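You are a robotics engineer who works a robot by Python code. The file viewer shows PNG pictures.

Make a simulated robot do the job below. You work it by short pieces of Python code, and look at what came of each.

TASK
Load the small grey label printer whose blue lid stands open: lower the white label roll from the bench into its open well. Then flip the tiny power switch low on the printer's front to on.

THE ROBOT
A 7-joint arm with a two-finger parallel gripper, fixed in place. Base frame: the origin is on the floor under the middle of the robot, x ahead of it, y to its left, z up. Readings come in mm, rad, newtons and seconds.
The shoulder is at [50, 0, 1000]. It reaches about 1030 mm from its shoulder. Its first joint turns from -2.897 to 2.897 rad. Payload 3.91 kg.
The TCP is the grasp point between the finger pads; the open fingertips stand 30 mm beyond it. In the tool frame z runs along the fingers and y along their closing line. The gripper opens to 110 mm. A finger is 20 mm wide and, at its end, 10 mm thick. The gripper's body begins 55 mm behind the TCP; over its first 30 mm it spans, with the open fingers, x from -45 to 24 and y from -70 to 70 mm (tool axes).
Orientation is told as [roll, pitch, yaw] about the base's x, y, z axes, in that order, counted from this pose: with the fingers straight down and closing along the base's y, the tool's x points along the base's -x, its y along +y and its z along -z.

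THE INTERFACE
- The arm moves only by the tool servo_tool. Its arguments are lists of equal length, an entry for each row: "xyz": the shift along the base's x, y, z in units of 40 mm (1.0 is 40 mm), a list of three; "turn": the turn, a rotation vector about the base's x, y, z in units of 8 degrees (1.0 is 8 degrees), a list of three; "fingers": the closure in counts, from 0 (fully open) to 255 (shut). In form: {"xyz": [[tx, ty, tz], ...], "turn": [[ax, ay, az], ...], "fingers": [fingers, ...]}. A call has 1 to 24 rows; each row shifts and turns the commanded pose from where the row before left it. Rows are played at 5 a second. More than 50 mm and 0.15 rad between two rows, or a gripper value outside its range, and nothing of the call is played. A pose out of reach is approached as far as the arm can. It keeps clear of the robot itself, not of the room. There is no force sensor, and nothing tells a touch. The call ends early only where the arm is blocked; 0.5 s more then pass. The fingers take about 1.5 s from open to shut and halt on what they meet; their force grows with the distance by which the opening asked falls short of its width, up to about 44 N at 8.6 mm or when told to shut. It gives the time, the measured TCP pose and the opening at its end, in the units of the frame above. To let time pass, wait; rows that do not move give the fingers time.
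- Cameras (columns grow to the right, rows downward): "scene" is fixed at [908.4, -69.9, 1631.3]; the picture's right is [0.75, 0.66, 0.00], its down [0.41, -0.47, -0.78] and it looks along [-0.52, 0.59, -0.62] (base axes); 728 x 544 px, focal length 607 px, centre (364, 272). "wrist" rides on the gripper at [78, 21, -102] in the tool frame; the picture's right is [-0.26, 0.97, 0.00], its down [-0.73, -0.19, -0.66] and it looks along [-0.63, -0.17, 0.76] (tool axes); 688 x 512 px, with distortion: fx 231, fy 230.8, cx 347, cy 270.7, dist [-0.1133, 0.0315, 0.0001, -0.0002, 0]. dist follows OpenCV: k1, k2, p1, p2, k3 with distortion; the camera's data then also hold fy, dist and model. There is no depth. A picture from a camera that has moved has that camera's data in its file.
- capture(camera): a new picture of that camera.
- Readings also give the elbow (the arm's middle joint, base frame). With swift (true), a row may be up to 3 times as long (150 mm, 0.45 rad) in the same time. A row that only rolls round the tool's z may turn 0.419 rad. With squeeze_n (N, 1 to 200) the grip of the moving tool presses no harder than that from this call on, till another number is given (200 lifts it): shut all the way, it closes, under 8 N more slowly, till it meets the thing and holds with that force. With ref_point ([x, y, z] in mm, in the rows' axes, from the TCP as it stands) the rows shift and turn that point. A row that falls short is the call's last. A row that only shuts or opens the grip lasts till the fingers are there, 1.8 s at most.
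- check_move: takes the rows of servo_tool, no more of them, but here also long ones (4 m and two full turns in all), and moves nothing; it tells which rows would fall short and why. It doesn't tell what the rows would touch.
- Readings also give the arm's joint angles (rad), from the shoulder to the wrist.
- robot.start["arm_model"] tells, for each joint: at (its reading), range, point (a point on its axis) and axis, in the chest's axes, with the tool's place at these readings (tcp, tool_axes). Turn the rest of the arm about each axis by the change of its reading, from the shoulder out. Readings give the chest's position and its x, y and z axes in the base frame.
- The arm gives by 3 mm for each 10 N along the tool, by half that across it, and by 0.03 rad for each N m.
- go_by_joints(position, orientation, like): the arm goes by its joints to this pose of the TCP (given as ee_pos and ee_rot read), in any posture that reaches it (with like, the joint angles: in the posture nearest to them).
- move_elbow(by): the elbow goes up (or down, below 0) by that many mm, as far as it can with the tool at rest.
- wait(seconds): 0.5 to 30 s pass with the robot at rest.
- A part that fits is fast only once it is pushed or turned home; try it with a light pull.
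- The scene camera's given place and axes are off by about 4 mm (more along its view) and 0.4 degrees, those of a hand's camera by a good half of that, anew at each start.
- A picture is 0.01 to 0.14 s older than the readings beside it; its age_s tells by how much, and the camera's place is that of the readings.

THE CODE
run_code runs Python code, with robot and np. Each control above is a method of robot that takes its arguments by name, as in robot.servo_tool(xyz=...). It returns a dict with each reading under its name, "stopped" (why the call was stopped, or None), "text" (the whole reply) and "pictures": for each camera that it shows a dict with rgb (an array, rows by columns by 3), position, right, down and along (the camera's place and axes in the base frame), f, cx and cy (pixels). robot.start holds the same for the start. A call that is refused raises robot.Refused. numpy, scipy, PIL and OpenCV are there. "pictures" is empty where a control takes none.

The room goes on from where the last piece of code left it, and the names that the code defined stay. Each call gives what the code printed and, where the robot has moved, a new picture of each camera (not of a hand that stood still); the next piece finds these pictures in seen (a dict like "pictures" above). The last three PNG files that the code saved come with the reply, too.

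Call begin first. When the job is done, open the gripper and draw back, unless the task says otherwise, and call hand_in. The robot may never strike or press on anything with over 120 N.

Request:
begin()

```text
The code runs in /workdir/runs/start0.
time: 0.0
ee_pos: [315.6, 382.3, 1293.0]
ee_rot: [-0.001, 0.0, -0.001]
opening: 109.9
joint angles: [-0.967, 0.075, -0.002, 1.388, 0.0, 1.679, 0.965]
elbow: [91.0, 61.0, 1416.7]
chest position: [0.7, -0.2, 1000.0]
chest axes: [[1.0, -0.0002, 0.0], [0.0002, 1.0, -0.0001], [0.0, 0.0001, 1.0]]
at 0 s; pictures: scene, wrist
```

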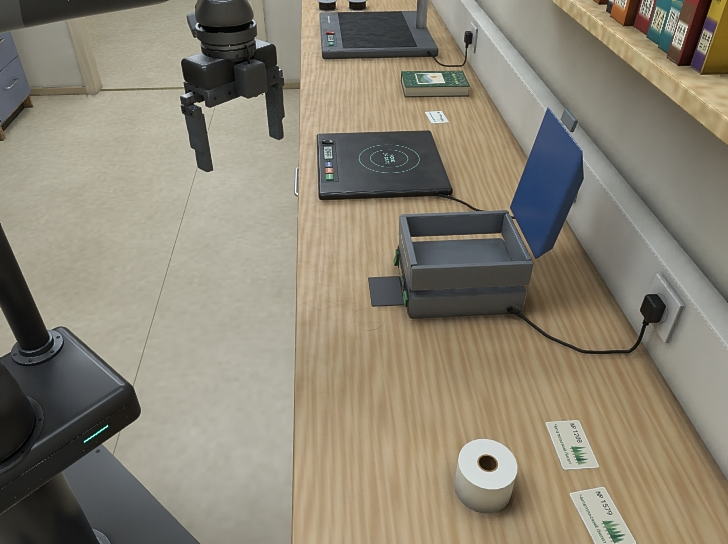

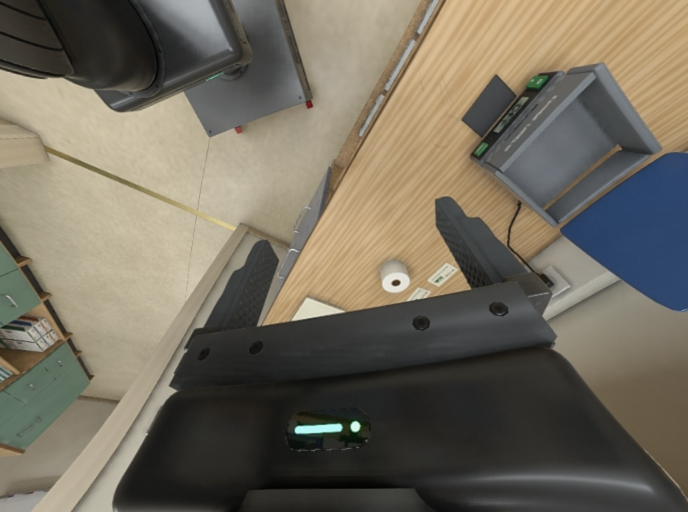

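```python
import cv2, json
from PIL import Image
s=robot.start
for k,v in s.items():
    if k not in('pictures',): print(k, v)
for c,p in s['pictures'].items():
    print(c,{k:v for k,v in p.items() if k!='rgb'})
def save(img,name,box=None,sc=1):
    im=Image.fromarray(img)
    if box: im=im.crop(box)
    im=im.resize((int(im.width*sc),int(im.height*sc)),Image.BICUBIC)
    im.save(name)
save(s['pictures']['scene']['rgb'],'a.png',(350,90,610,340),4)
save(s['pictures']['wrist']['rgb'],'b.png',(440,40,688,300),4)
save(s['pictures']['scene']['rgb'],'c.png',(420,410,560,540),6)
```

```text
stopped None
text time: 0.0
ee_pos: [315.6, 382.3, 1293.0]
ee_rot: [-0.001, 0.0, -0.001]
opening: 109.9
joint angles: [-0.967, 0.075, -0.002, 1.388, 0.0, 1.679, 0.965]
elbow: [91.0, 61.0, 1416.7]
chest position: [0.7, -0.2, 1000.0]
chest axes: [[1.0, -0.0002, 0.0], [0.0002, 1.0, -0.0001], [0.0, 0.0001, 1.0]]
time 0.0
ee_pos [315.6, 382.3, 1293.0]
ee_rot [-0.001, 0.0, -0.001]
opening 109.9
joint angles [-0.967, 0.075, -0.002, 1.388, 0.0, 1.679, 0.965]
elbow [91.0, 61.0, 1416.7]
chest position [0.7, -0.2, 1000.0]
chest axes [[1.0, -0.0002, 0.0], [0.0002, 1.0, -0.0001], [0.0, 0.0001, 1.0]]
arm_model {'at': [-0.96726, 0.07557, -0.00227, 1.38736, 0.00017, 1.67866, 0.96534], 'range': [[-2.86234, 2.86234], [-1.46608, 2.05949], [-2.56563, 2.56563], [0.03491, 2.56563], [-2.86234, 2.86234], [-2.00713, 2.00713], [-3.00197, 3.00197]], 'point': [[50.0, -0.1, -179.8], [50.0, -0.1, 0.2], [55.4, 7.8, 125.9], [90.4, 58.5, 416.1], [160.5, 159.6, 469.2], [314.4, 381.9, 498.5], [314.4, 381.9, 428.5]], 'axis': [[0.0, 0.0001, -1.0], [-0.8234, 0.5675, 0.0], [0.0428, 0.0621, 0.9971], [-0.8221, 0.5693, -0.0002], [0.566, 0.8173, 0.1077], [-0.8221, 0.5693, 0.0], [0.0001, 0.0, -1.0]], 'slides': [False, False, False,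 False, False, False, False], 'tcp': [314.4, 381.9, 293.5], 'tool_axes': [[-1.0, 0.0001, -0.0001], [0.0001, 1.0, 0.0], [0.0001, 0.0, -1.0]]}
scene {'position': array([ 908.4,  -69.9, 1631.3]), 'right': array([0.7537, 0.6572, 0.    ]), 'down': array([ 0.4082, -0.4682, -0.7837]), 'along': array([-0.515 ,  0.5907, -0.6211]), 'f': 606.9, 'cx': 364.0, 'cy': 272.0, 'age_s': 0.098}
wrist {'position': array([ 235.8,  401.1, 1394.3]), 'right': array([ 0.2595,  0.9657, -0.0012]), 'down': array([ 0.7284, -0.195 ,  0.6568]), 'along': array([ 0.6341, -0.1714, -0.754 ]), 'f': 231.0, 'cx': 347.0, 'cy': 270.7, 'fy': 230.8, 'dist': array([-1.133e-01,  3.150e-02,  1.000e-04, -2.000e-04,  0.000e+00]), 'model': 'radial', 'age_s': 0.094}
at 0 s; pictures: a.png, b.png, c.png
```

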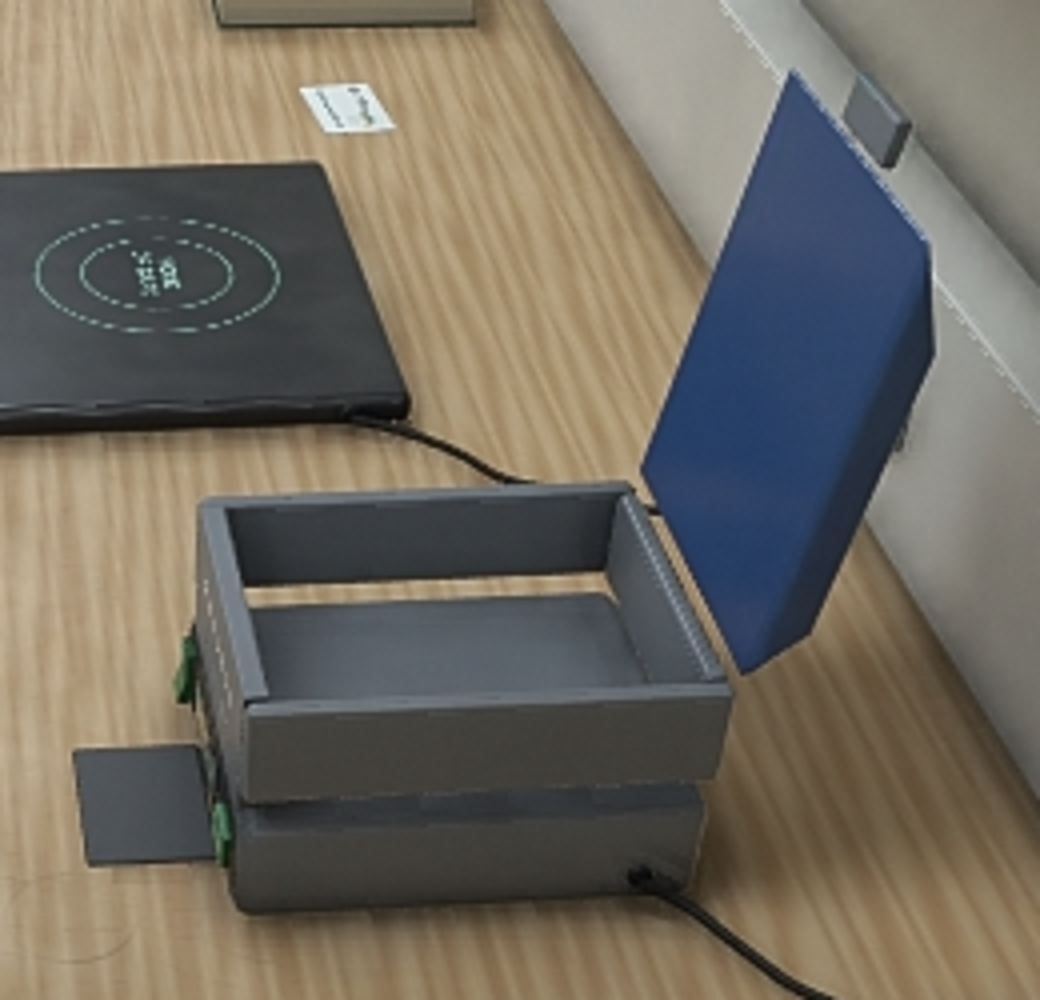

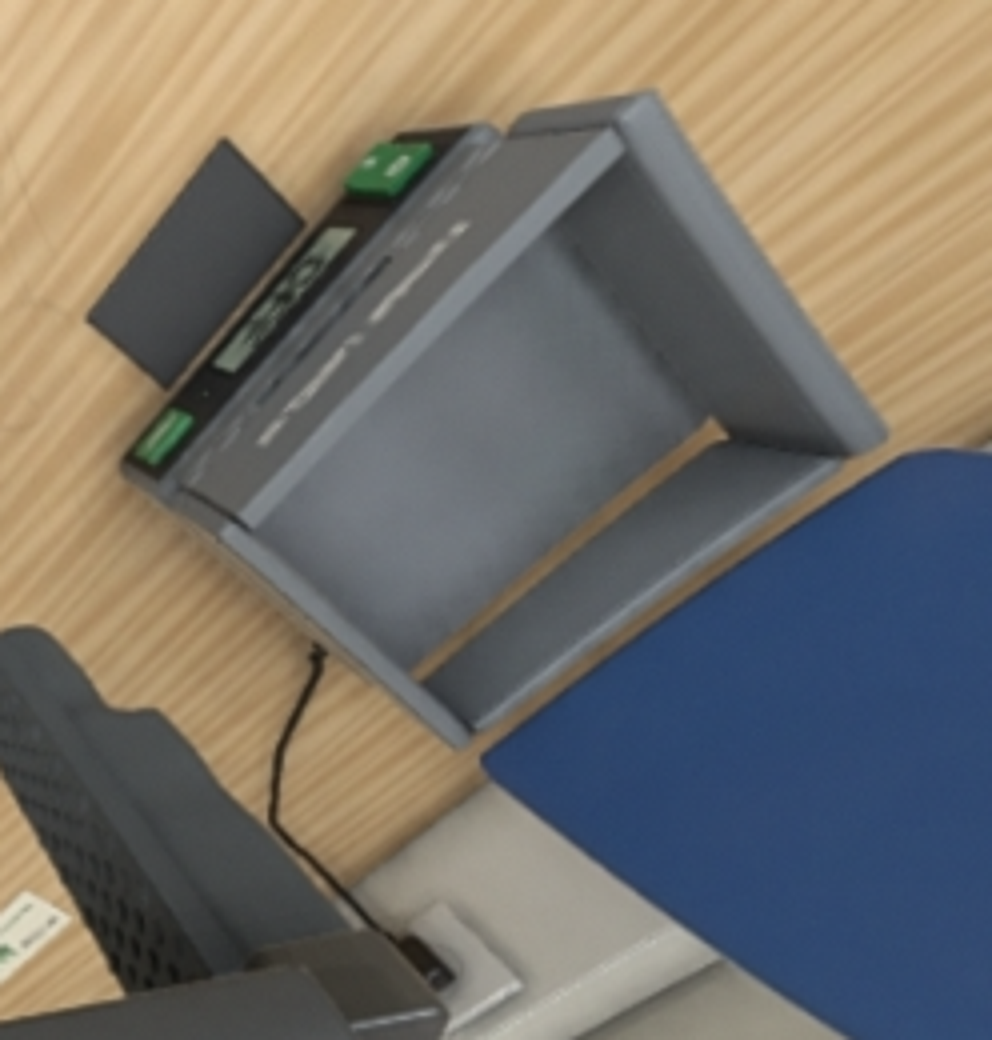

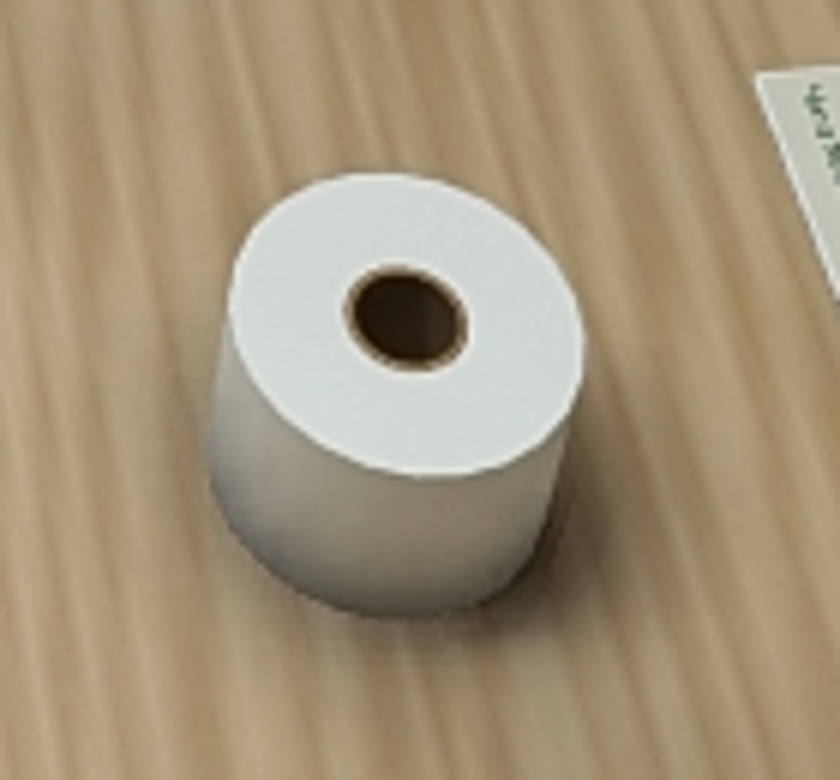

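```python
from scipy.spatial.transform import Rotation as Rot
np.set_printoptions(precision=1,suppress=True)
def ray(p,u,v):
    if 'dist' in p and p.get('dist') is not None:
        K=np.array([[p['f'],0,p['cx']],[0,p.get('fy',p['f']),p['cy']],[0,0,1]])
        x,y=cv2.undistortPointsIter(np.array([[[u,v]]],float),K,np.array(p['dist']),None,None,(3,100,1e-9))[0,0]
    else:
        x=(u-p['cx'])/p['f'];y=(v-p['cy'])/p['f']
    d=p['along']+x*p['right']+y*p['down']
    return np.array(p['position'],float),d/np.linalg.norm(d)
def proj(p,P):
    d=np.array(P,float)-p['position']
    x=d@p['right']/(d@p['along']);y=d@p['down']/(d@p['along'])
    if 'dist' in p and p.get('dist') is not None:
        k1,k2,p1,p2,k3=p['dist'];r2=x*x+y*y;f=1+k1*r2+k2*r2*r2+k3*r2**3
        x,y=x*f+2*p1*x*y+p2*(r2+2*x*x),y*f+p1*(r2+2*y*y)+2*p2*x*y
    return np.array([p['cx']+p['f']*x,p['cy']+p.get('fy',p['f'])*y])
def tri(*obs):
    A=np.zeros((3,3));b=np.zeros(3);rs=[]
    for p,u,v in obs:
        o,d=ray(p,u,v);M=np.eye(3)-np.outer(d,d);A+=M;b+=M@o;rs.append((o,M))
    X=np.linalg.solve(A,b)
    return X,[round(float(np.linalg.norm(M@(X-o))),1) for o,M in rs]
def onz(p,u,v,z):
    o,d=ray(p,u,v);return o+d*(z-o[2])/d[2]
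S0=s['pictures']['scene'];W0=s['pictures']['wrist']
def sc(x,y):return (S0,350+x/4-0.5+0.125,90+y/4-0.375)
def wr(x,y):return (W0,440+x/4-0.375,40+y/4-0.375)
print('roll top',tri((S0,487.5,463),(W0,396,283)))
print('front far top',tri(sc(200,498),wr(650,92)))
print('back far top',tri(sc(630,482),wr(888,435)))
print('back near top',tri(sc(731,686),wr(462,748)))
print('front near top',tri(sc(245,706),wr(218,538)))
print('tray far',tri(sc(74,750),wr(224,138)))
print('tray near',tri(sc(88,865),wr(87,318)))
print('lid near hinge',tri(sc(745,675),wr(482,763)))
print('green far',tri(sc(185,670),wr(388,168)))
print('green near',tri(sc(222,835),wr(162,436)))
```

```text
roll top (array([717.3, 412.7, 914.5]), [5.4, 5.4])
front far top (array([300.1, 742. , 981.9]), [7.2, 7.2])
back far top (array([450.5, 894. , 980.7]), [5.8, 5.8])
back near top (array([572.7, 772.7, 982.4]), [4.6, 4.6])
front near top (array([422.3, 618.3, 984.8]), [5.5, 5.5])
tray far (array([284.2, 667.7, 857.4]), [7.1, 7.1])
tray near (array([346.3, 606.4, 856. ]), [7.1, 7.1])
lid near hinge (array([577.1, 776.7, 990.7]), [6.7, 6.7])
green far (array([309.8, 723.9, 890.2]), [7.3, 7.3])
green near (array([403.7, 633.7, 890. ]), [6.3, 6.3])
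at 0 s; pictures: none, as the robot has not moved
```

```python
R0=np.diag([-1.,1,-1])
def rpy2R(rpy): return Rot.from_euler('xyz',rpy).as_matrix()@R0
def R2rpy(R): return Rot.from_matrix(R@R0.T).as_euler('xyz')
st={'pos':np.array(s['ee_pos'],float),'R':rpy2R(s['ee_rot']),'f':0,'last':s}
def upd(r):
    st['pos']=np.array(r['ee_pos'],float);st['R']=rpy2R(r['ee_rot']);st['last']=r
def show(r):
    print('t',r['time'],'pos',r['ee_pos'],'rot',r['ee_rot'],'open',r['opening'],'stopped',r['stopped'],'q',r['joint angles'],'elbow',r['elbow'])
def rows(pos,R,step=30,ang=0.1,f=None,p0=None,Rs=None):
    p0=st['pos'] if p0 is None else p0; Rs=st['R'] if Rs is None else Rs
    d=np.array(pos,float)-p0;rv=Rot.from_matrix(R@Rs.T).as_rotvec()
    n=int(max(1,np.ceil(np.linalg.norm(d)/step),np.ceil(np.linalg.norm(rv)/ang)))
    f=st['f'] if f is None else f
    return [(d/n/40).tolist()]*n,[(rv/n/np.radians(8)).tolist()]*n,[f]*n
def goto(pos,R=None,step=30,ang=0.1,f=None,quiet=False,**kw):
    R=st['R'] if R is None else R
    x,t,ff=rows(pos,R,step,ang,f)
    if f is not None: st['f']=f
    for i in range(0,len(x),24):
        r=robot.servo_tool(xyz=x[i:i+24],turn=t[i:i+24],fingers=ff[i:i+24],**kw);upd(r)
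        if r['stopped']: break
    if not quiet or r['stopped']: show(r)
    return r
def chk(pos,R,p0=None,Rs=None):
    p0=st['pos'];Rs=st['R']
    d=np.array(pos,float)-p0;rv=Rot.from_matrix(R@Rs.T).as_rotvec()
    r=robot.check_move(xyz=[(d/40).tolist()],turn=[(rv/np.radians(8)).tolist()],fingers=[st['f']])
    print(r['text'])
def yawR(deg,pitch=0):
    # pitch>0: fingers lean forward (along heading)
    return Rot.from_euler('z',deg,degrees=True).as_matrix()@Rot.from_euler('y',-pitch,degrees=True).as_matrix()@R0
print(yawR(45,30).round(2))
chk([260,560,1130],yawR(50))
r=goto([260,560,1130],yawR(50))
print(r.keys(), r['pictures'].keys())
```

```text
[[-0.6 -0.7  0.3]
 [-0.6  0.7  0.3]
 [-0.5  0.  -0.9]]
every row is in reach
t 2.4 pos [260.2, 558.8, 1131.5] rot [0.003, 0.0, 0.873] open 109.9 stopped None q [-1.075, 0.396, 0.194, 1.372, -0.075, 1.381, 0.394] elbow [133.9, 178.7, 1373.7]
dict_keys(['stopped', 'text', 'time', 'ee_pos', 'ee_rot', 'opening', 'joint angles', 'elbow', "joints allow a turn about the tool's z of", 'chest position', 'chest axes', 'pictures']) dict_keys([])
at 2 s; pictures: scene, wrist
```

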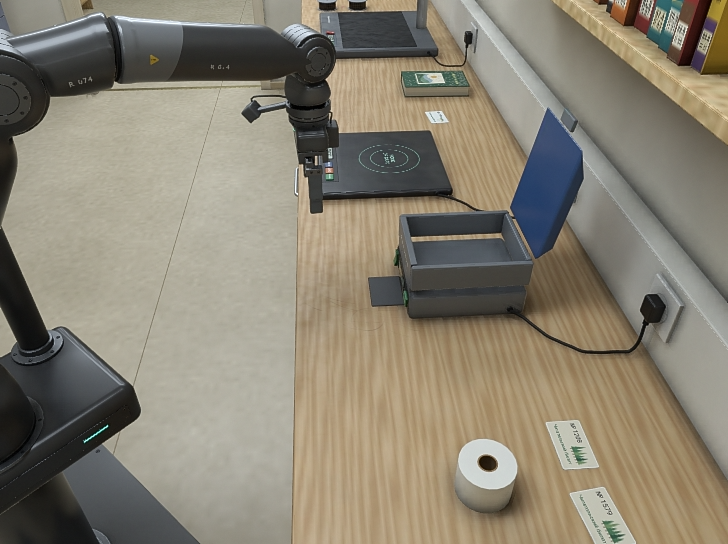

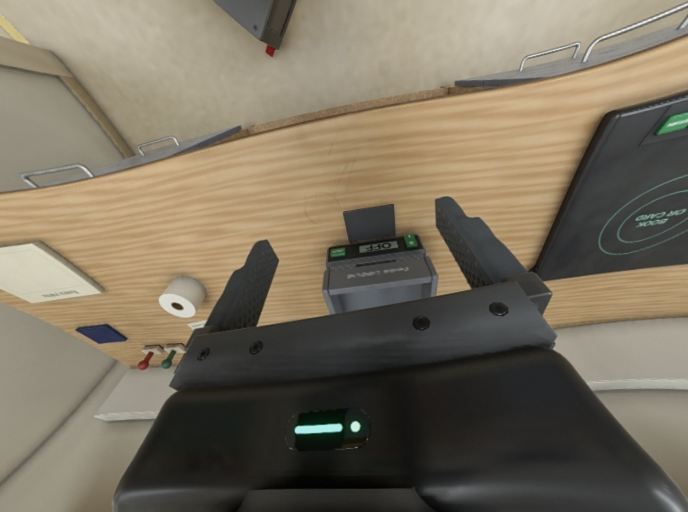

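```python
W1=seen['wrist']
r=goto([270,590,960],yawR(45))
W2=robot.capture(camera='wrist')['pictures']['wrist']
def saveW(p,name,box,sc):
    im=Image.fromarray(p['rgb']).crop(box);im=im.resize((int(im.width*sc),int(im.height*sc)),Image.BICUBIC).rotate(180);im.save(name)
saveW(W2,'a.png',(250,150,500,330),4)
```

```text
t 4.0 pos [268.8, 591.8, 959.2] rot [-0.004, 0.003, 0.79] open 109.9 stopped None q [-1.1, 0.588, 0.169, 1.511, -0.11, 1.056, 0.508] elbow [163.5, 242.4, 1326.0]
at 4 s; pictures: scene, wrist, a.png
```

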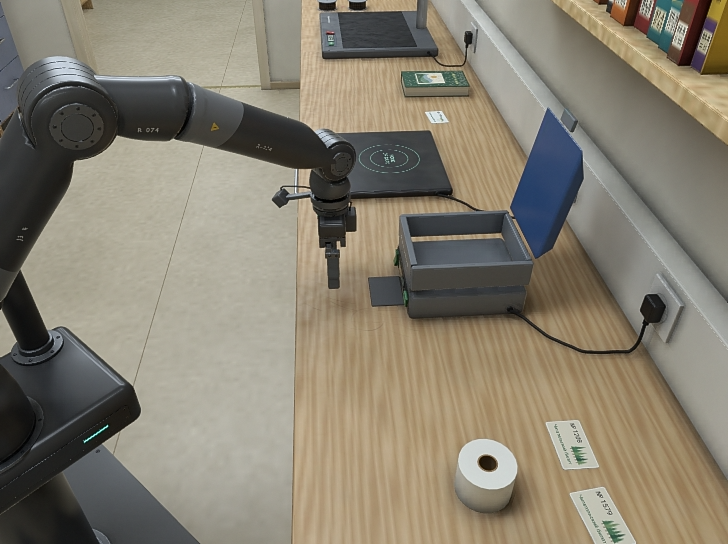

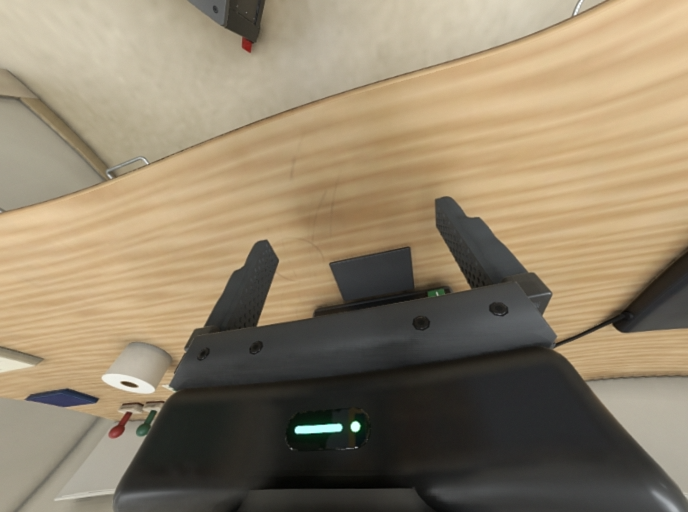

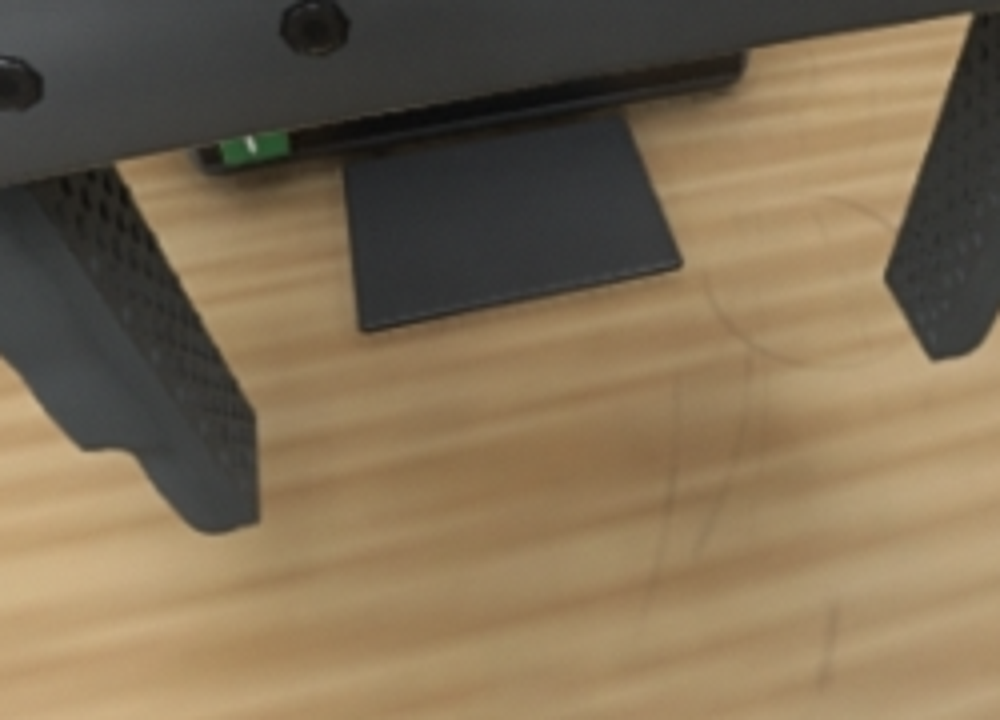

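```python
chk([280,610,935],yawR(45,35))
r=goto([280,610,935],yawR(45,35))
W3=robot.capture(camera='wrist')['pictures']['wrist']
saveW(W3,'a.png',(250,130,500,310),4)
```

```text
every row is in reach
t 5.9 pos [278.7, 608.3, 934.1] rot [0.005, -0.615, 0.783] open 109.9 stopped None q [-1.499, 0.496, -0.253, 1.861, -0.604, 0.304, 1.059] elbow [80.6, 233.9, 1352.0]
at 6 s; pictures: scene, wrist, a.png
```

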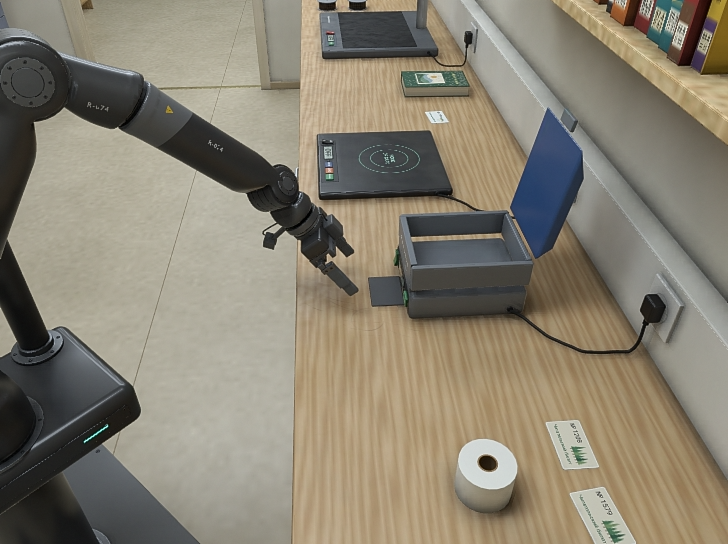

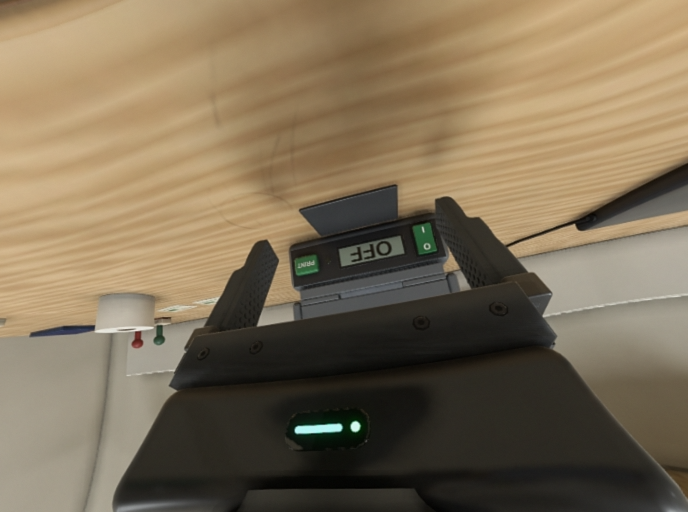

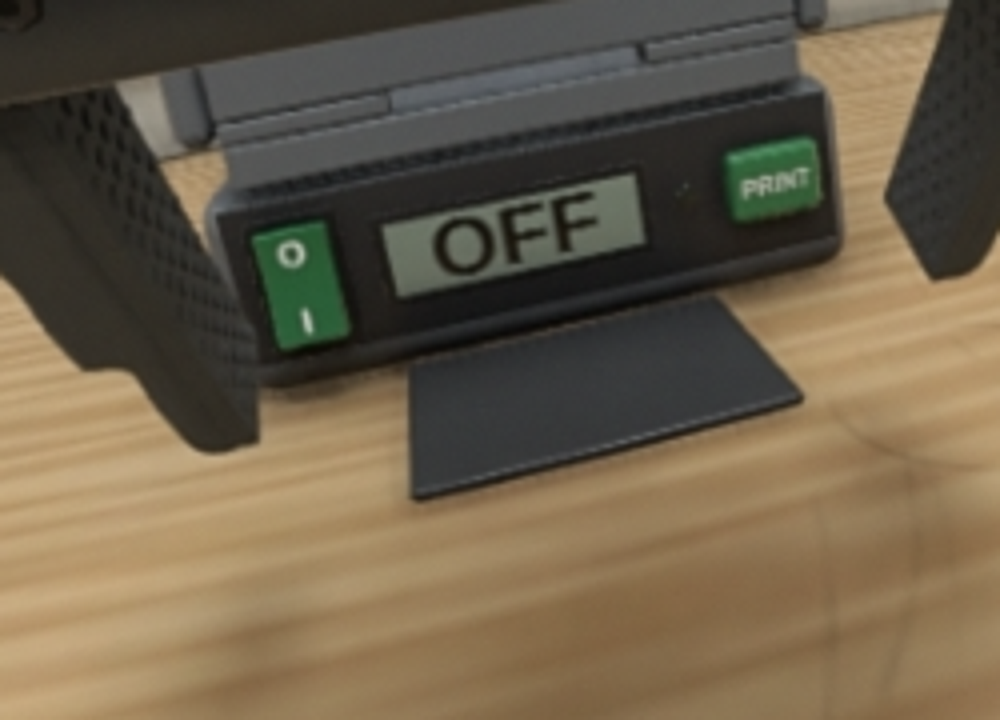

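```python
r=goto([270,600,1080],yawR(45,30),quiet=True)
W4=robot.capture(camera='wrist')['pictures']['wrist']
r=goto([400,720,1090],yawR(45,25))
W5=robot.capture(camera='wrist')['pictures']['wrist']
saveW(W4,'a.png',(230,110,520,330),3.5)
saveW(W5,'b.png',(200,60,520,330),3.5)
```

```text
t 9.2 pos [396.5, 719.5, 1088.7] rot [-0.004, -0.438, 0.785] open 109.9 stopped None q [-1.159, 0.754, 0.007, 0.929, -0.188, 1.059, 0.438] elbow [174.0, 288.3, 1281.2]
at 9 s; pictures: scene, wrist, a.png, b.png
```

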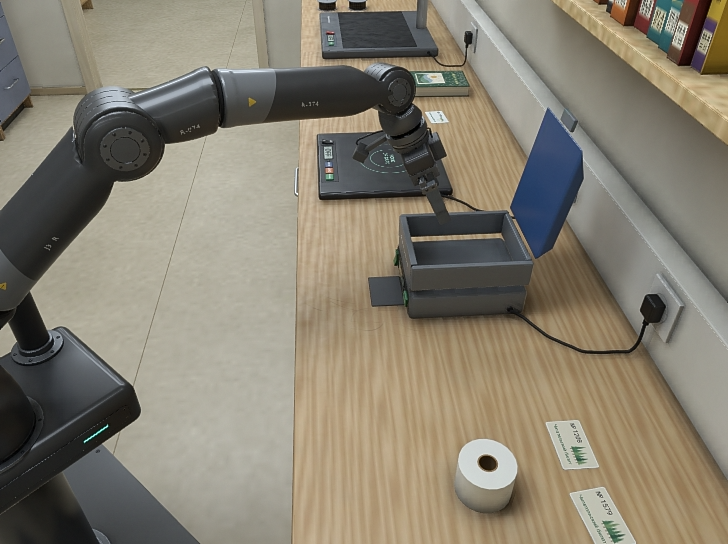

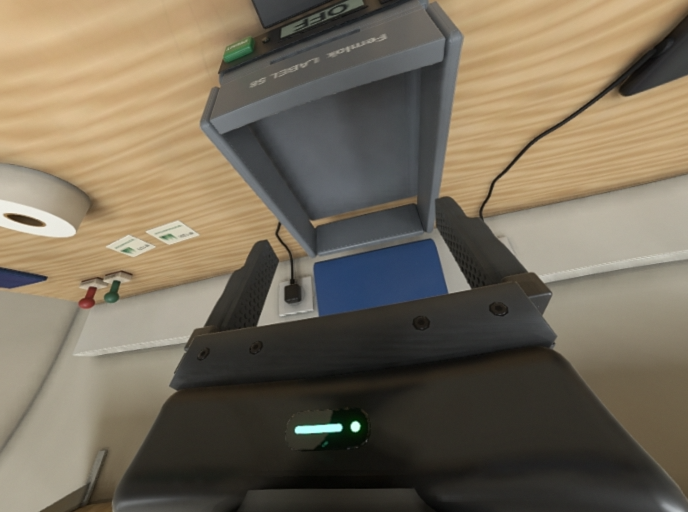

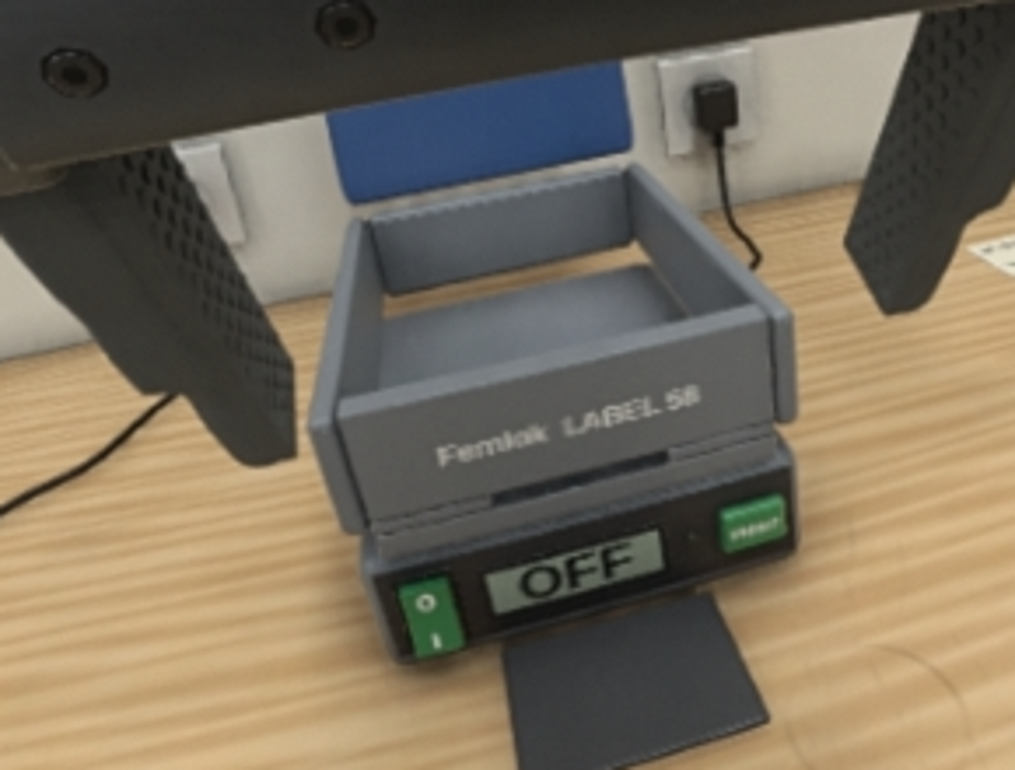

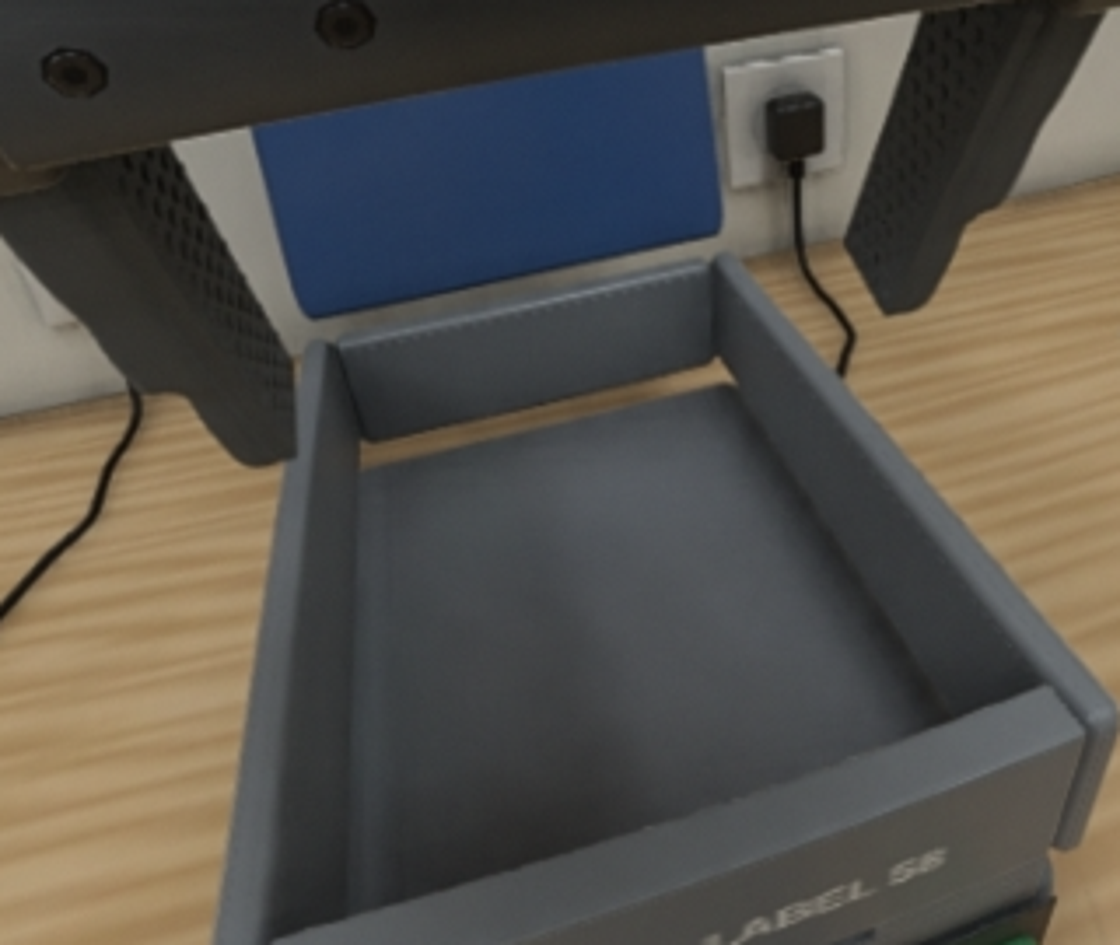

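```python
def mk(p,box,sc): return lambda x,y:(p,box[2]-x/sc-0.5,box[3]-y/sc-0.5)
w3=mk(W3,(250,130,500,310),4);w4=mk(W4,(230,110,520,330),3.5);w5=mk(W5,(200,60,520,330),3.5)
hx=np.array([.7071,.7071,0]);hy=np.array([-.7071,.7071,0])
def pr(n,t):
    X,e=t;print(n,X,e,'h',round(X@hx,1),'l',round(X@hy,1))
pr('inner front right top',tri(w4(755,305),w5(1045,686),wr(247,527)))
pr('inner front left top',tri(w4(340,399),w5(272,941),wr(610,128)))
pr('inner back right top',tri(w4(622,168),w5(708,262),wr(472,728)))
pr('inner back left top',tri(w4(368,220),w5(338,346),wr(838,458)))
pr('floor back right',tri(w4(648,264),w5(730,385)))
pr('backwall bottom right',tri(w4(632,241),w5(715,358)))
pr('backwall bottom left',tri(w4(390,296),w5(372,442)))
pr('O',tri(w3(291,254),w4(426,602),wr(398,165)))
pr('I',tri(w3(307,321),w4(437,640),wr(369,162)))
pr('tray R front',tri(w3(803,399),w4(769,719),wr(87,318),mk(W2,(250,150,500,330),4)(682,264)))
pr('tray L front',tri(w3(413,497),wr(224,138),mk(W2,(250,150,500,330),4)(362,330)))
pr('roll',tri((W0,396,283),(W1,177,306),(W2,129,383.5),(W5,24,219.5)))
pr('roll',tri((W1,177,306),(W2,129,383.5),(W5,24,219.5),(S0,487.5,463)))
```

```text
inner front right top [425.8 641.  982.6] [1.5, 1.4, 2.4] h 754.3 l 152.2
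inner front left top [312.6 746.4 985.4] [1.9, 4.6, 6.0] h 748.8 l 306.8
inner back right top [564.  782.1 983.6] [1.0, 1.4, 2.1] h 951.8 l 154.2
inner back left top [457.1 889.7 982.6] [1.4, 0.8, 0.6] h 952.3 l 306.0
floor back right [574.8 780.2 915.2] [0.2, 0.2] h 958.1 l 145.3
backwall bottom right [565.6 783.3 935.2] [0.6, 0.6] h 953.8 l 154.0
backwall bottom left [459.9 891.2 931.9] [1.0, 1.0] h 955.4 l 305.0
O [310.4 729.1 902.8] [0.7, 0.6, 1.1] h 735.0 l 296.1
I [308.8 727.6 885.1] [0.6, 0.5, 1.0] h 732.8 l 296.1
tray R front [349.1 612.1 861.6] [1.0, 0.8, 1.0, 2.0] h 679.7 l 186.0
tray L front [286.9 673.8 862. ] [1.4, 1.0, 1.4] h 679.3 l 273.5
roll [717.1 417.6 919.1] [0.5, 1.0, 0.3, 0.3] h 802.3 l -211.8
roll [718.7 414.5 916.6] [3.8, 2.9, 1.9, 8.3] h 801.3 l -215.1
at 9 s; pictures: none, as the robot has not moved
```

```python
def HL(h,l,z): return hx*h+hy*l+np.array([0,0,z])
chk(HL(853,229.5,960),yawR(45))
chk(HL(853,229.5,1090),yawR(45))
chk([717,417.6,905],yawR(45))
a=onz(S0,420+228/6,410+310/6,917);b=onz(S0,420+586/6,410+340/6,917);print(a,b,np.linalg.norm(a-b))
r=goto([680,385,1060],yawR(45,15))
W6=robot.capture(camera='wrist')['pictures']['wrist']
r=goto([712,413,1000],yawR(45,0))
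W7=robot.capture(camera='wrist')['pictures']['wrist']
saveW(W6,'a.png',(260,130,460,310),5)
saveW(W7,'b.png',(260,130,460,310),5)
```

```text
would fall short: row 1 (row 1: the arm is stretched; short by 65.0 mm and 0.192 rad; no clear posture reaches the last pose from here)
would fall short: row 1 (row 1: the arm is stretched; short by 39.0 mm and 0.262 rad; no clear posture reaches the last pose from here)
every row is in reach
[685.1 380.6 917. ] [750.2 427.  917. ] 79.92343814253
t 12.7 pos [682.1, 385.9, 1062.7] rot [0.004, -0.257, 0.785] open 109.9 stopped None q [-0.48, 0.667, 0.089, 1.119, 0.012, 1.108, -0.248] elbow [304.7, 139.1, 1306.9]
t 13.9 pos [712.9, 411.5, 996.8] rot [0.0, -0.004, 0.787] open 109.9 stopped None q [-0.539, 1.014, 0.054, 0.618, -0.047, 1.506, -0.216] elbow [374.3, 197.8, 1190.4]
at 14 s; pictures: scene, wrist, a.png, b.png
```

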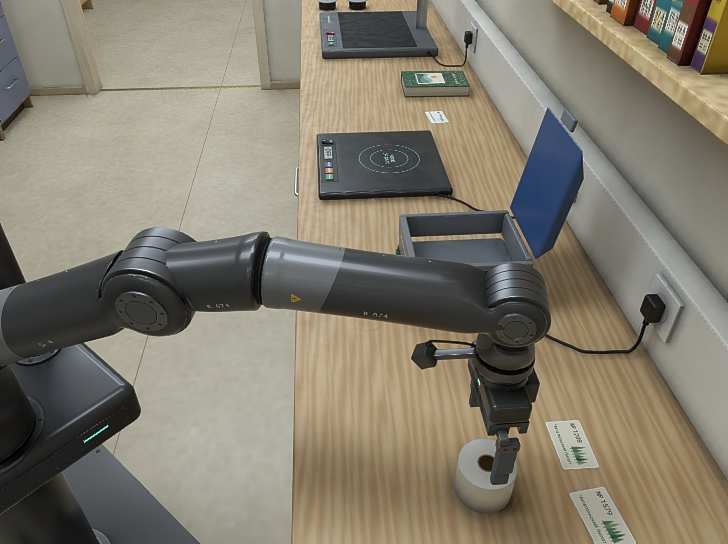

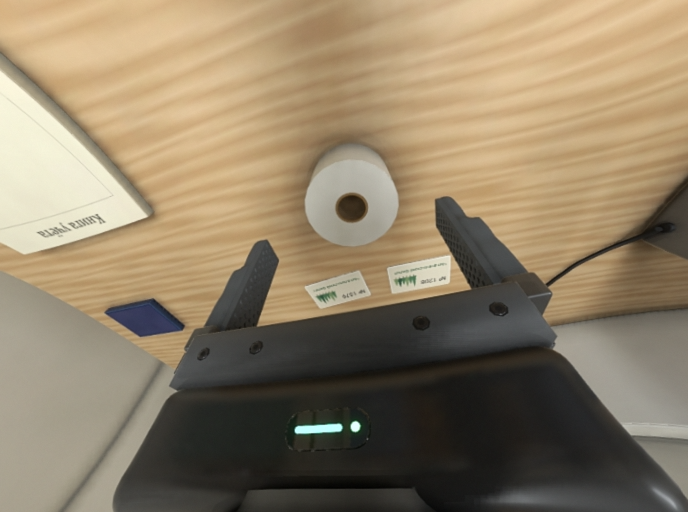

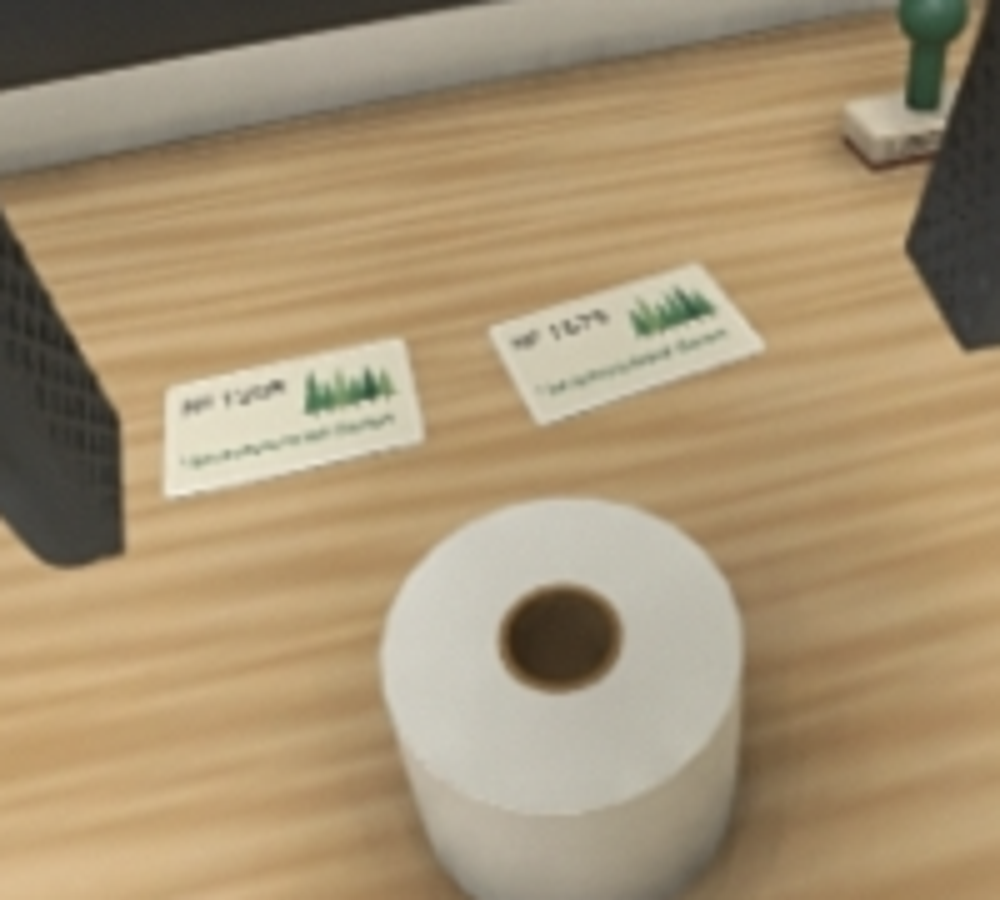

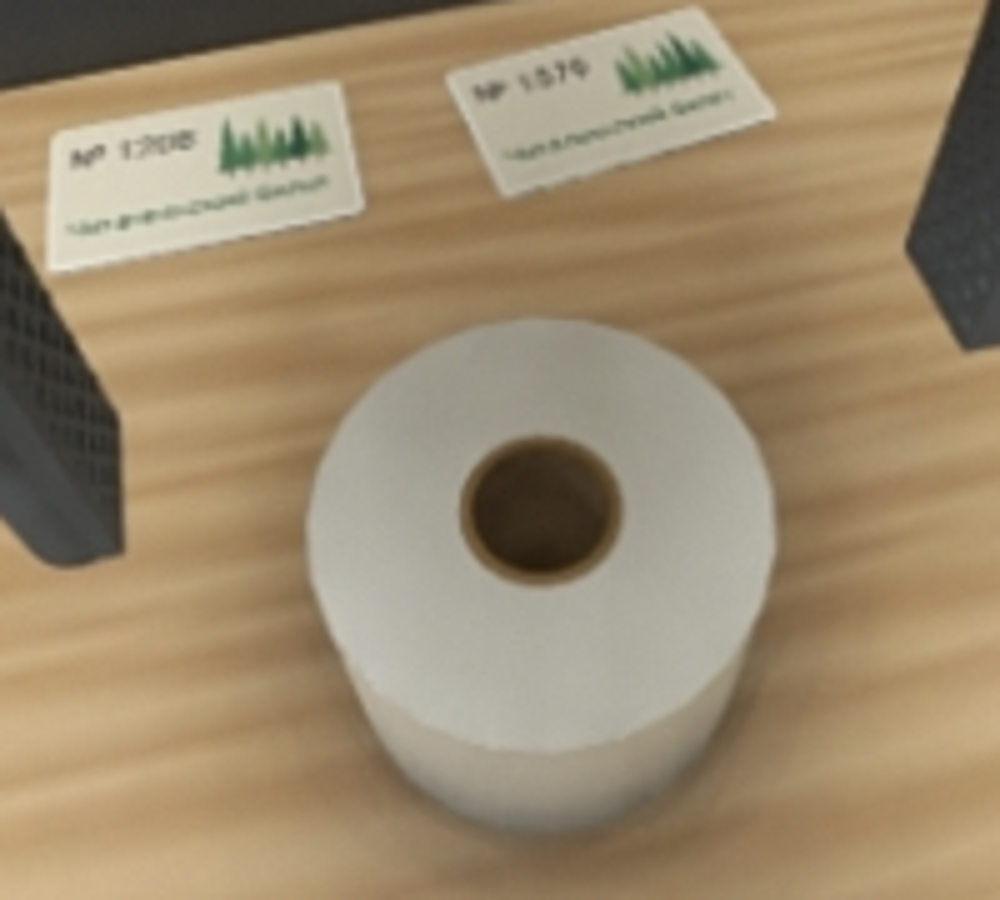

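```python
w6=mk(W6,(260,130,460,310),5);w7=mk(W7,(260,130,460,310),5)
pr('roll',tri(w6(561,638),w7(541,510)))
pr('roll',tri(w6(561,638),w7(541,510),(W1,177,306),(W2,129,383.5),(W5,24,219.5)))
pr('card',tri(w6(166,496),w7(50,271)));pr('card',tri(w6(425,439),w7(364,210)));pr('card',tri(w6(539,425),w7(506,196)));pr('card',tri(w6(765,346),w7(776,116)))
for z in (917,919,921):
    pts=[onz(*w7(*q),z) for q in [(307,530),(776,530),(541,318),(545,752)]]
    print(z,np.array(pts),np.linalg.norm(pts[0]-pts[1]),np.linalg.norm(pts[2]-pts[3]), onz(*w7(541,510),z))
Rg=yawR(45,25)
for P in [HL(848,229.5,960),HL(848,229.5,1050),HL(848,229.5,1070),HL(780,229.5,1080),[717,417.6,905]]:
    chk(P,Rg)
```

```text
roll [712.9 413.8 925.6] [0.4, 0.4] h 796.7 l -211.5
roll [716.7 417.1 918.9] [0.8, 1.7, 1.5, 0.4, 0.5] h 801.7 l -211.9
card [727.  569.7 870.5] [0.5, 0.5] h 916.9 l -111.2
card [777.5 504.4 881.5] [0.3, 0.3] h 906.4 l -193.1
card [805.1 480.7 873.2] [0.1, 0.1] h 909.2 l -229.4
card [875.4 433.4 867.1] [1.1, 1.1] h 925.4 l -312.5
917 [[692.8 448.5 917. ]
 [732.7 380.  917. ]
 [750.4 436.8 917. ]
 [682.2 395.4 917. ]] 79.24822889312328 79.72933210150165 [716.1 416.3 917. ]
919 [[692.2 447.6 919. ]
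 [731.7 379.9 919. ]
 [749.2 436.  919. ]
 [681.8 395.1 919. ]] 78.37832517311104 78.85414733639185 [715.3 415.8 919. ]
921 [[691.6 446.7 921. ]
 [730.7 379.8 921. ]
 [748.  435.3 921. ]
 [681.4 394.8 921. ]] 77.50842145309863 77.97896257128214 [714.5 415.3 921. ]
every row is in reach
every row is in reach
every row is in reach
every row is in reach
every row is in reach
at 14 s; pictures: scene, wrist
```

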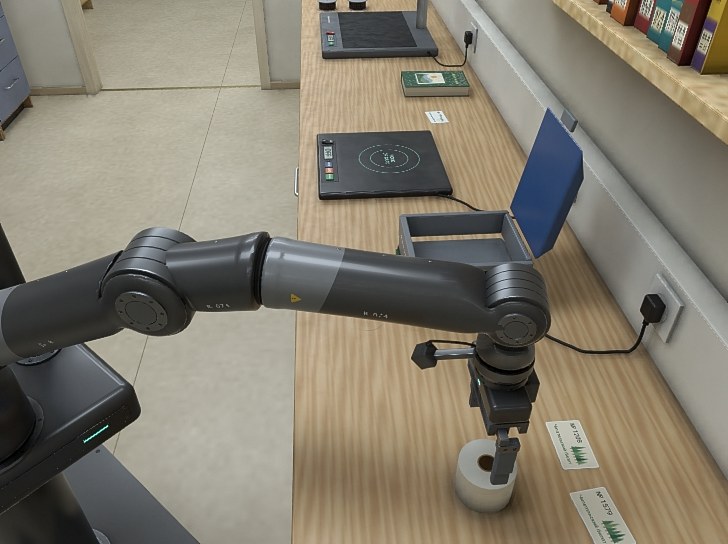

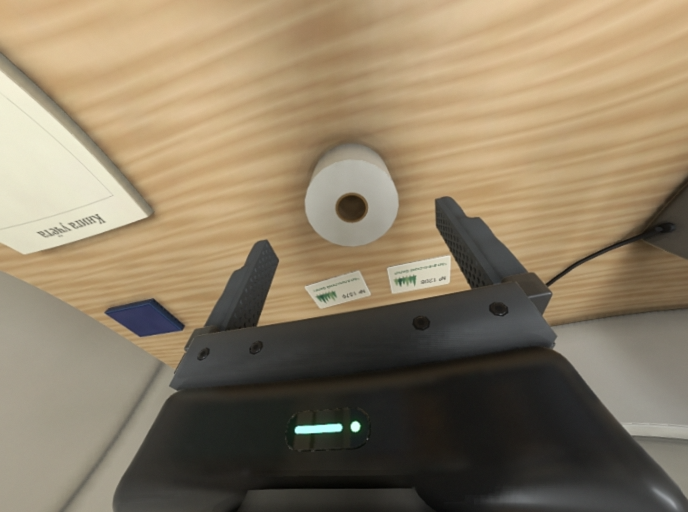

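```python
roll=np.array([716.3,416.7,918])
r=goto([716.3,416.7,990],Rg,quiet=True)
r=goto([716.3,416.7,950],Rg,step=15)
W8=robot.capture(camera='wrist')['pictures']['wrist']
saveW(W8,'a.png',(230,100,490,330),4)
print(proj(W8,roll))
```

```text
t 16.5 pos [716.4, 415.1, 948.5] rot [0.007, -0.434, 0.784] open 109.9 stopped None q [-0.456, 0.782, 0.129, 1.236, 0.033, 0.707, -0.279] elbow [336.8, 146.9, 1270.0]
[344.3 215.5]
at 16 s; pictures: scene, wrist, a.png
```

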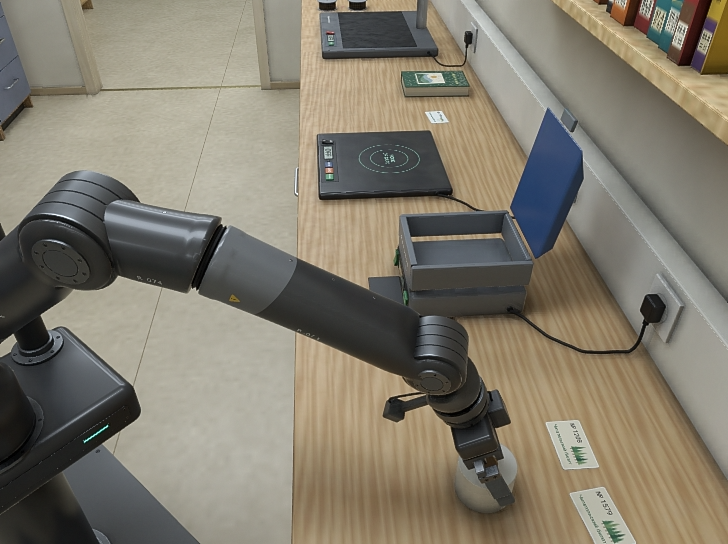

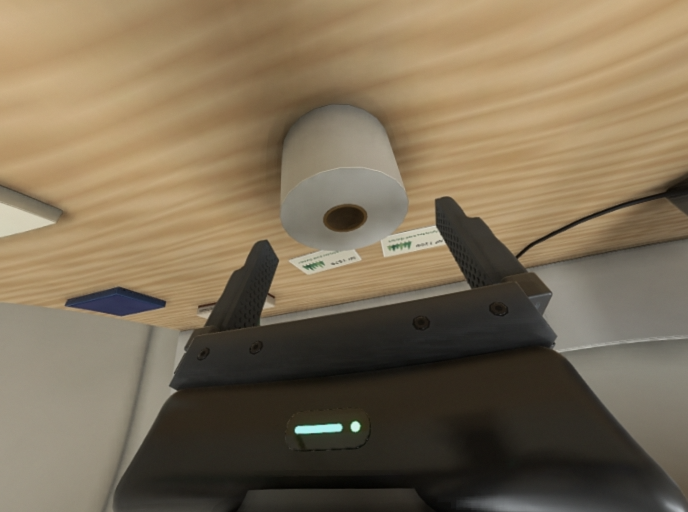

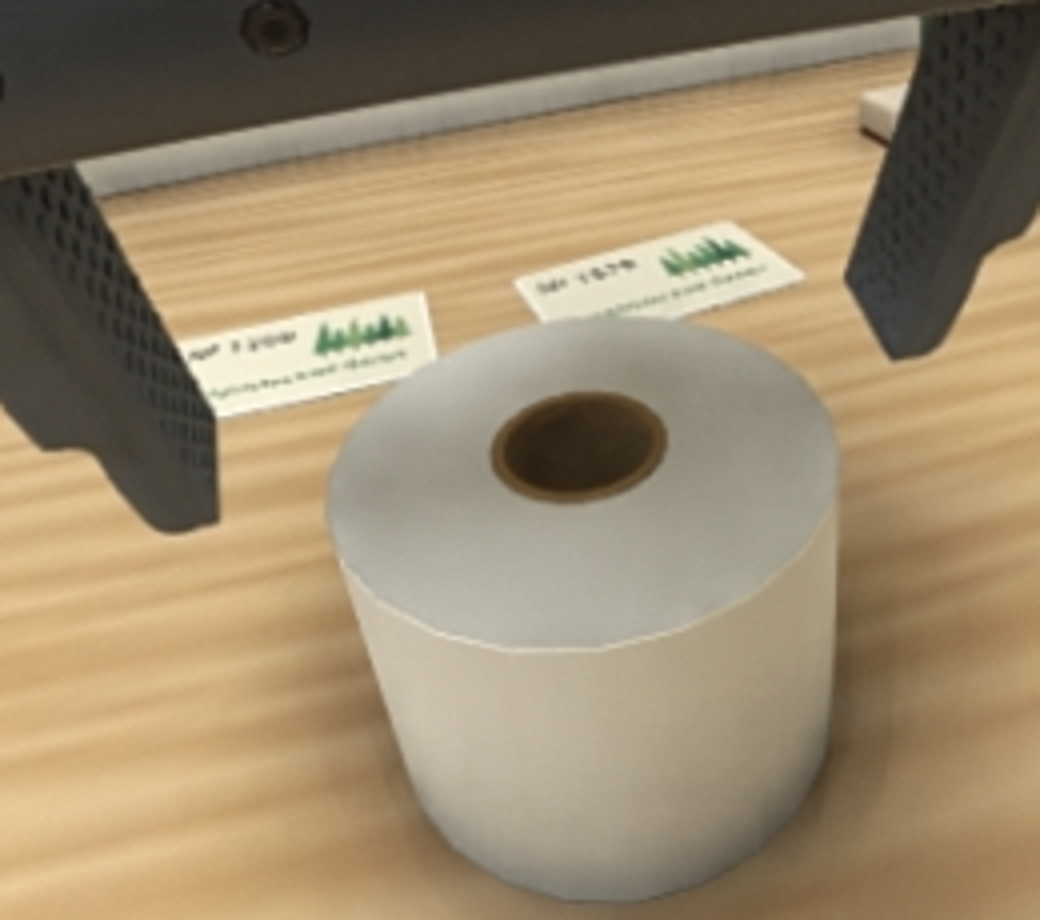

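```python
w8=mk(W8,(230,100,490,330),4)
pr('roll',tri(w6(561,638),w7(541,510),w8(580,448),(W1,177,306),(W2,129,383.5),(W5,24,219.5)))
for z in (856,860,864):
    print(z,[round(np.linalg.norm(onz(*w8(*q),z)[:2]-roll[:2]),1) for q in [(600,903),(520,892),(720,872),(450,850)]])
r=goto([716.0,416.5,904],Rg,step=10)
r=robot.servo_tool(xyz=[[0,0,0]],turn=[[0,0,0]],fingers=[255],squeeze_n=30);upd(r);st['f']=255;show(r)
r=robot.wait(seconds=0.6);upd(r);show(r)
```

```text
roll [716.8 417.1 918.9] [0.8, 1.7, 0.2, 1.5, 0.4, 0.5] h 801.8 l -211.9
856 [np.float64(35.1), np.float64(36.5), np.float64(34.9), np.float64(38.2)]
860 [np.float64(37.2), np.float64(38.2), np.float64(36.9), np.float64(39.0)]
864 [np.float64(39.2), np.float64(39.9), np.float64(38.8), np.float64(40.1)]
t 17.8 pos [714.5, 419.5, 904.9] rot [-0.004, -0.433, 0.781] open 109.9 stopped None q [-0.466, 0.826, 0.119, 1.269, 0.024, 0.628, -0.267] elbow [347.8, 155.1, 1254.9]
t 20.0 pos [714.8, 419.1, 904.7] rot [-0.004, -0.433, 0.781] open 78.3 stopped None q [-0.466, 0.826, 0.119, 1.269, 0.024, 0.627, -0.269] elbow [348.1, 154.9, 1256.6]
t 20.6 pos [714.8, 419.1, 904.7] rot [-0.004, -0.433, 0.781] open 78.1 stopped None q [-0.466, 0.826, 0.119, 1.269, 0.024, 0.627, -0.269] elbow [348.1, 154.9, 1256.6]
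at 21 s; pictures: scene, wrist
```

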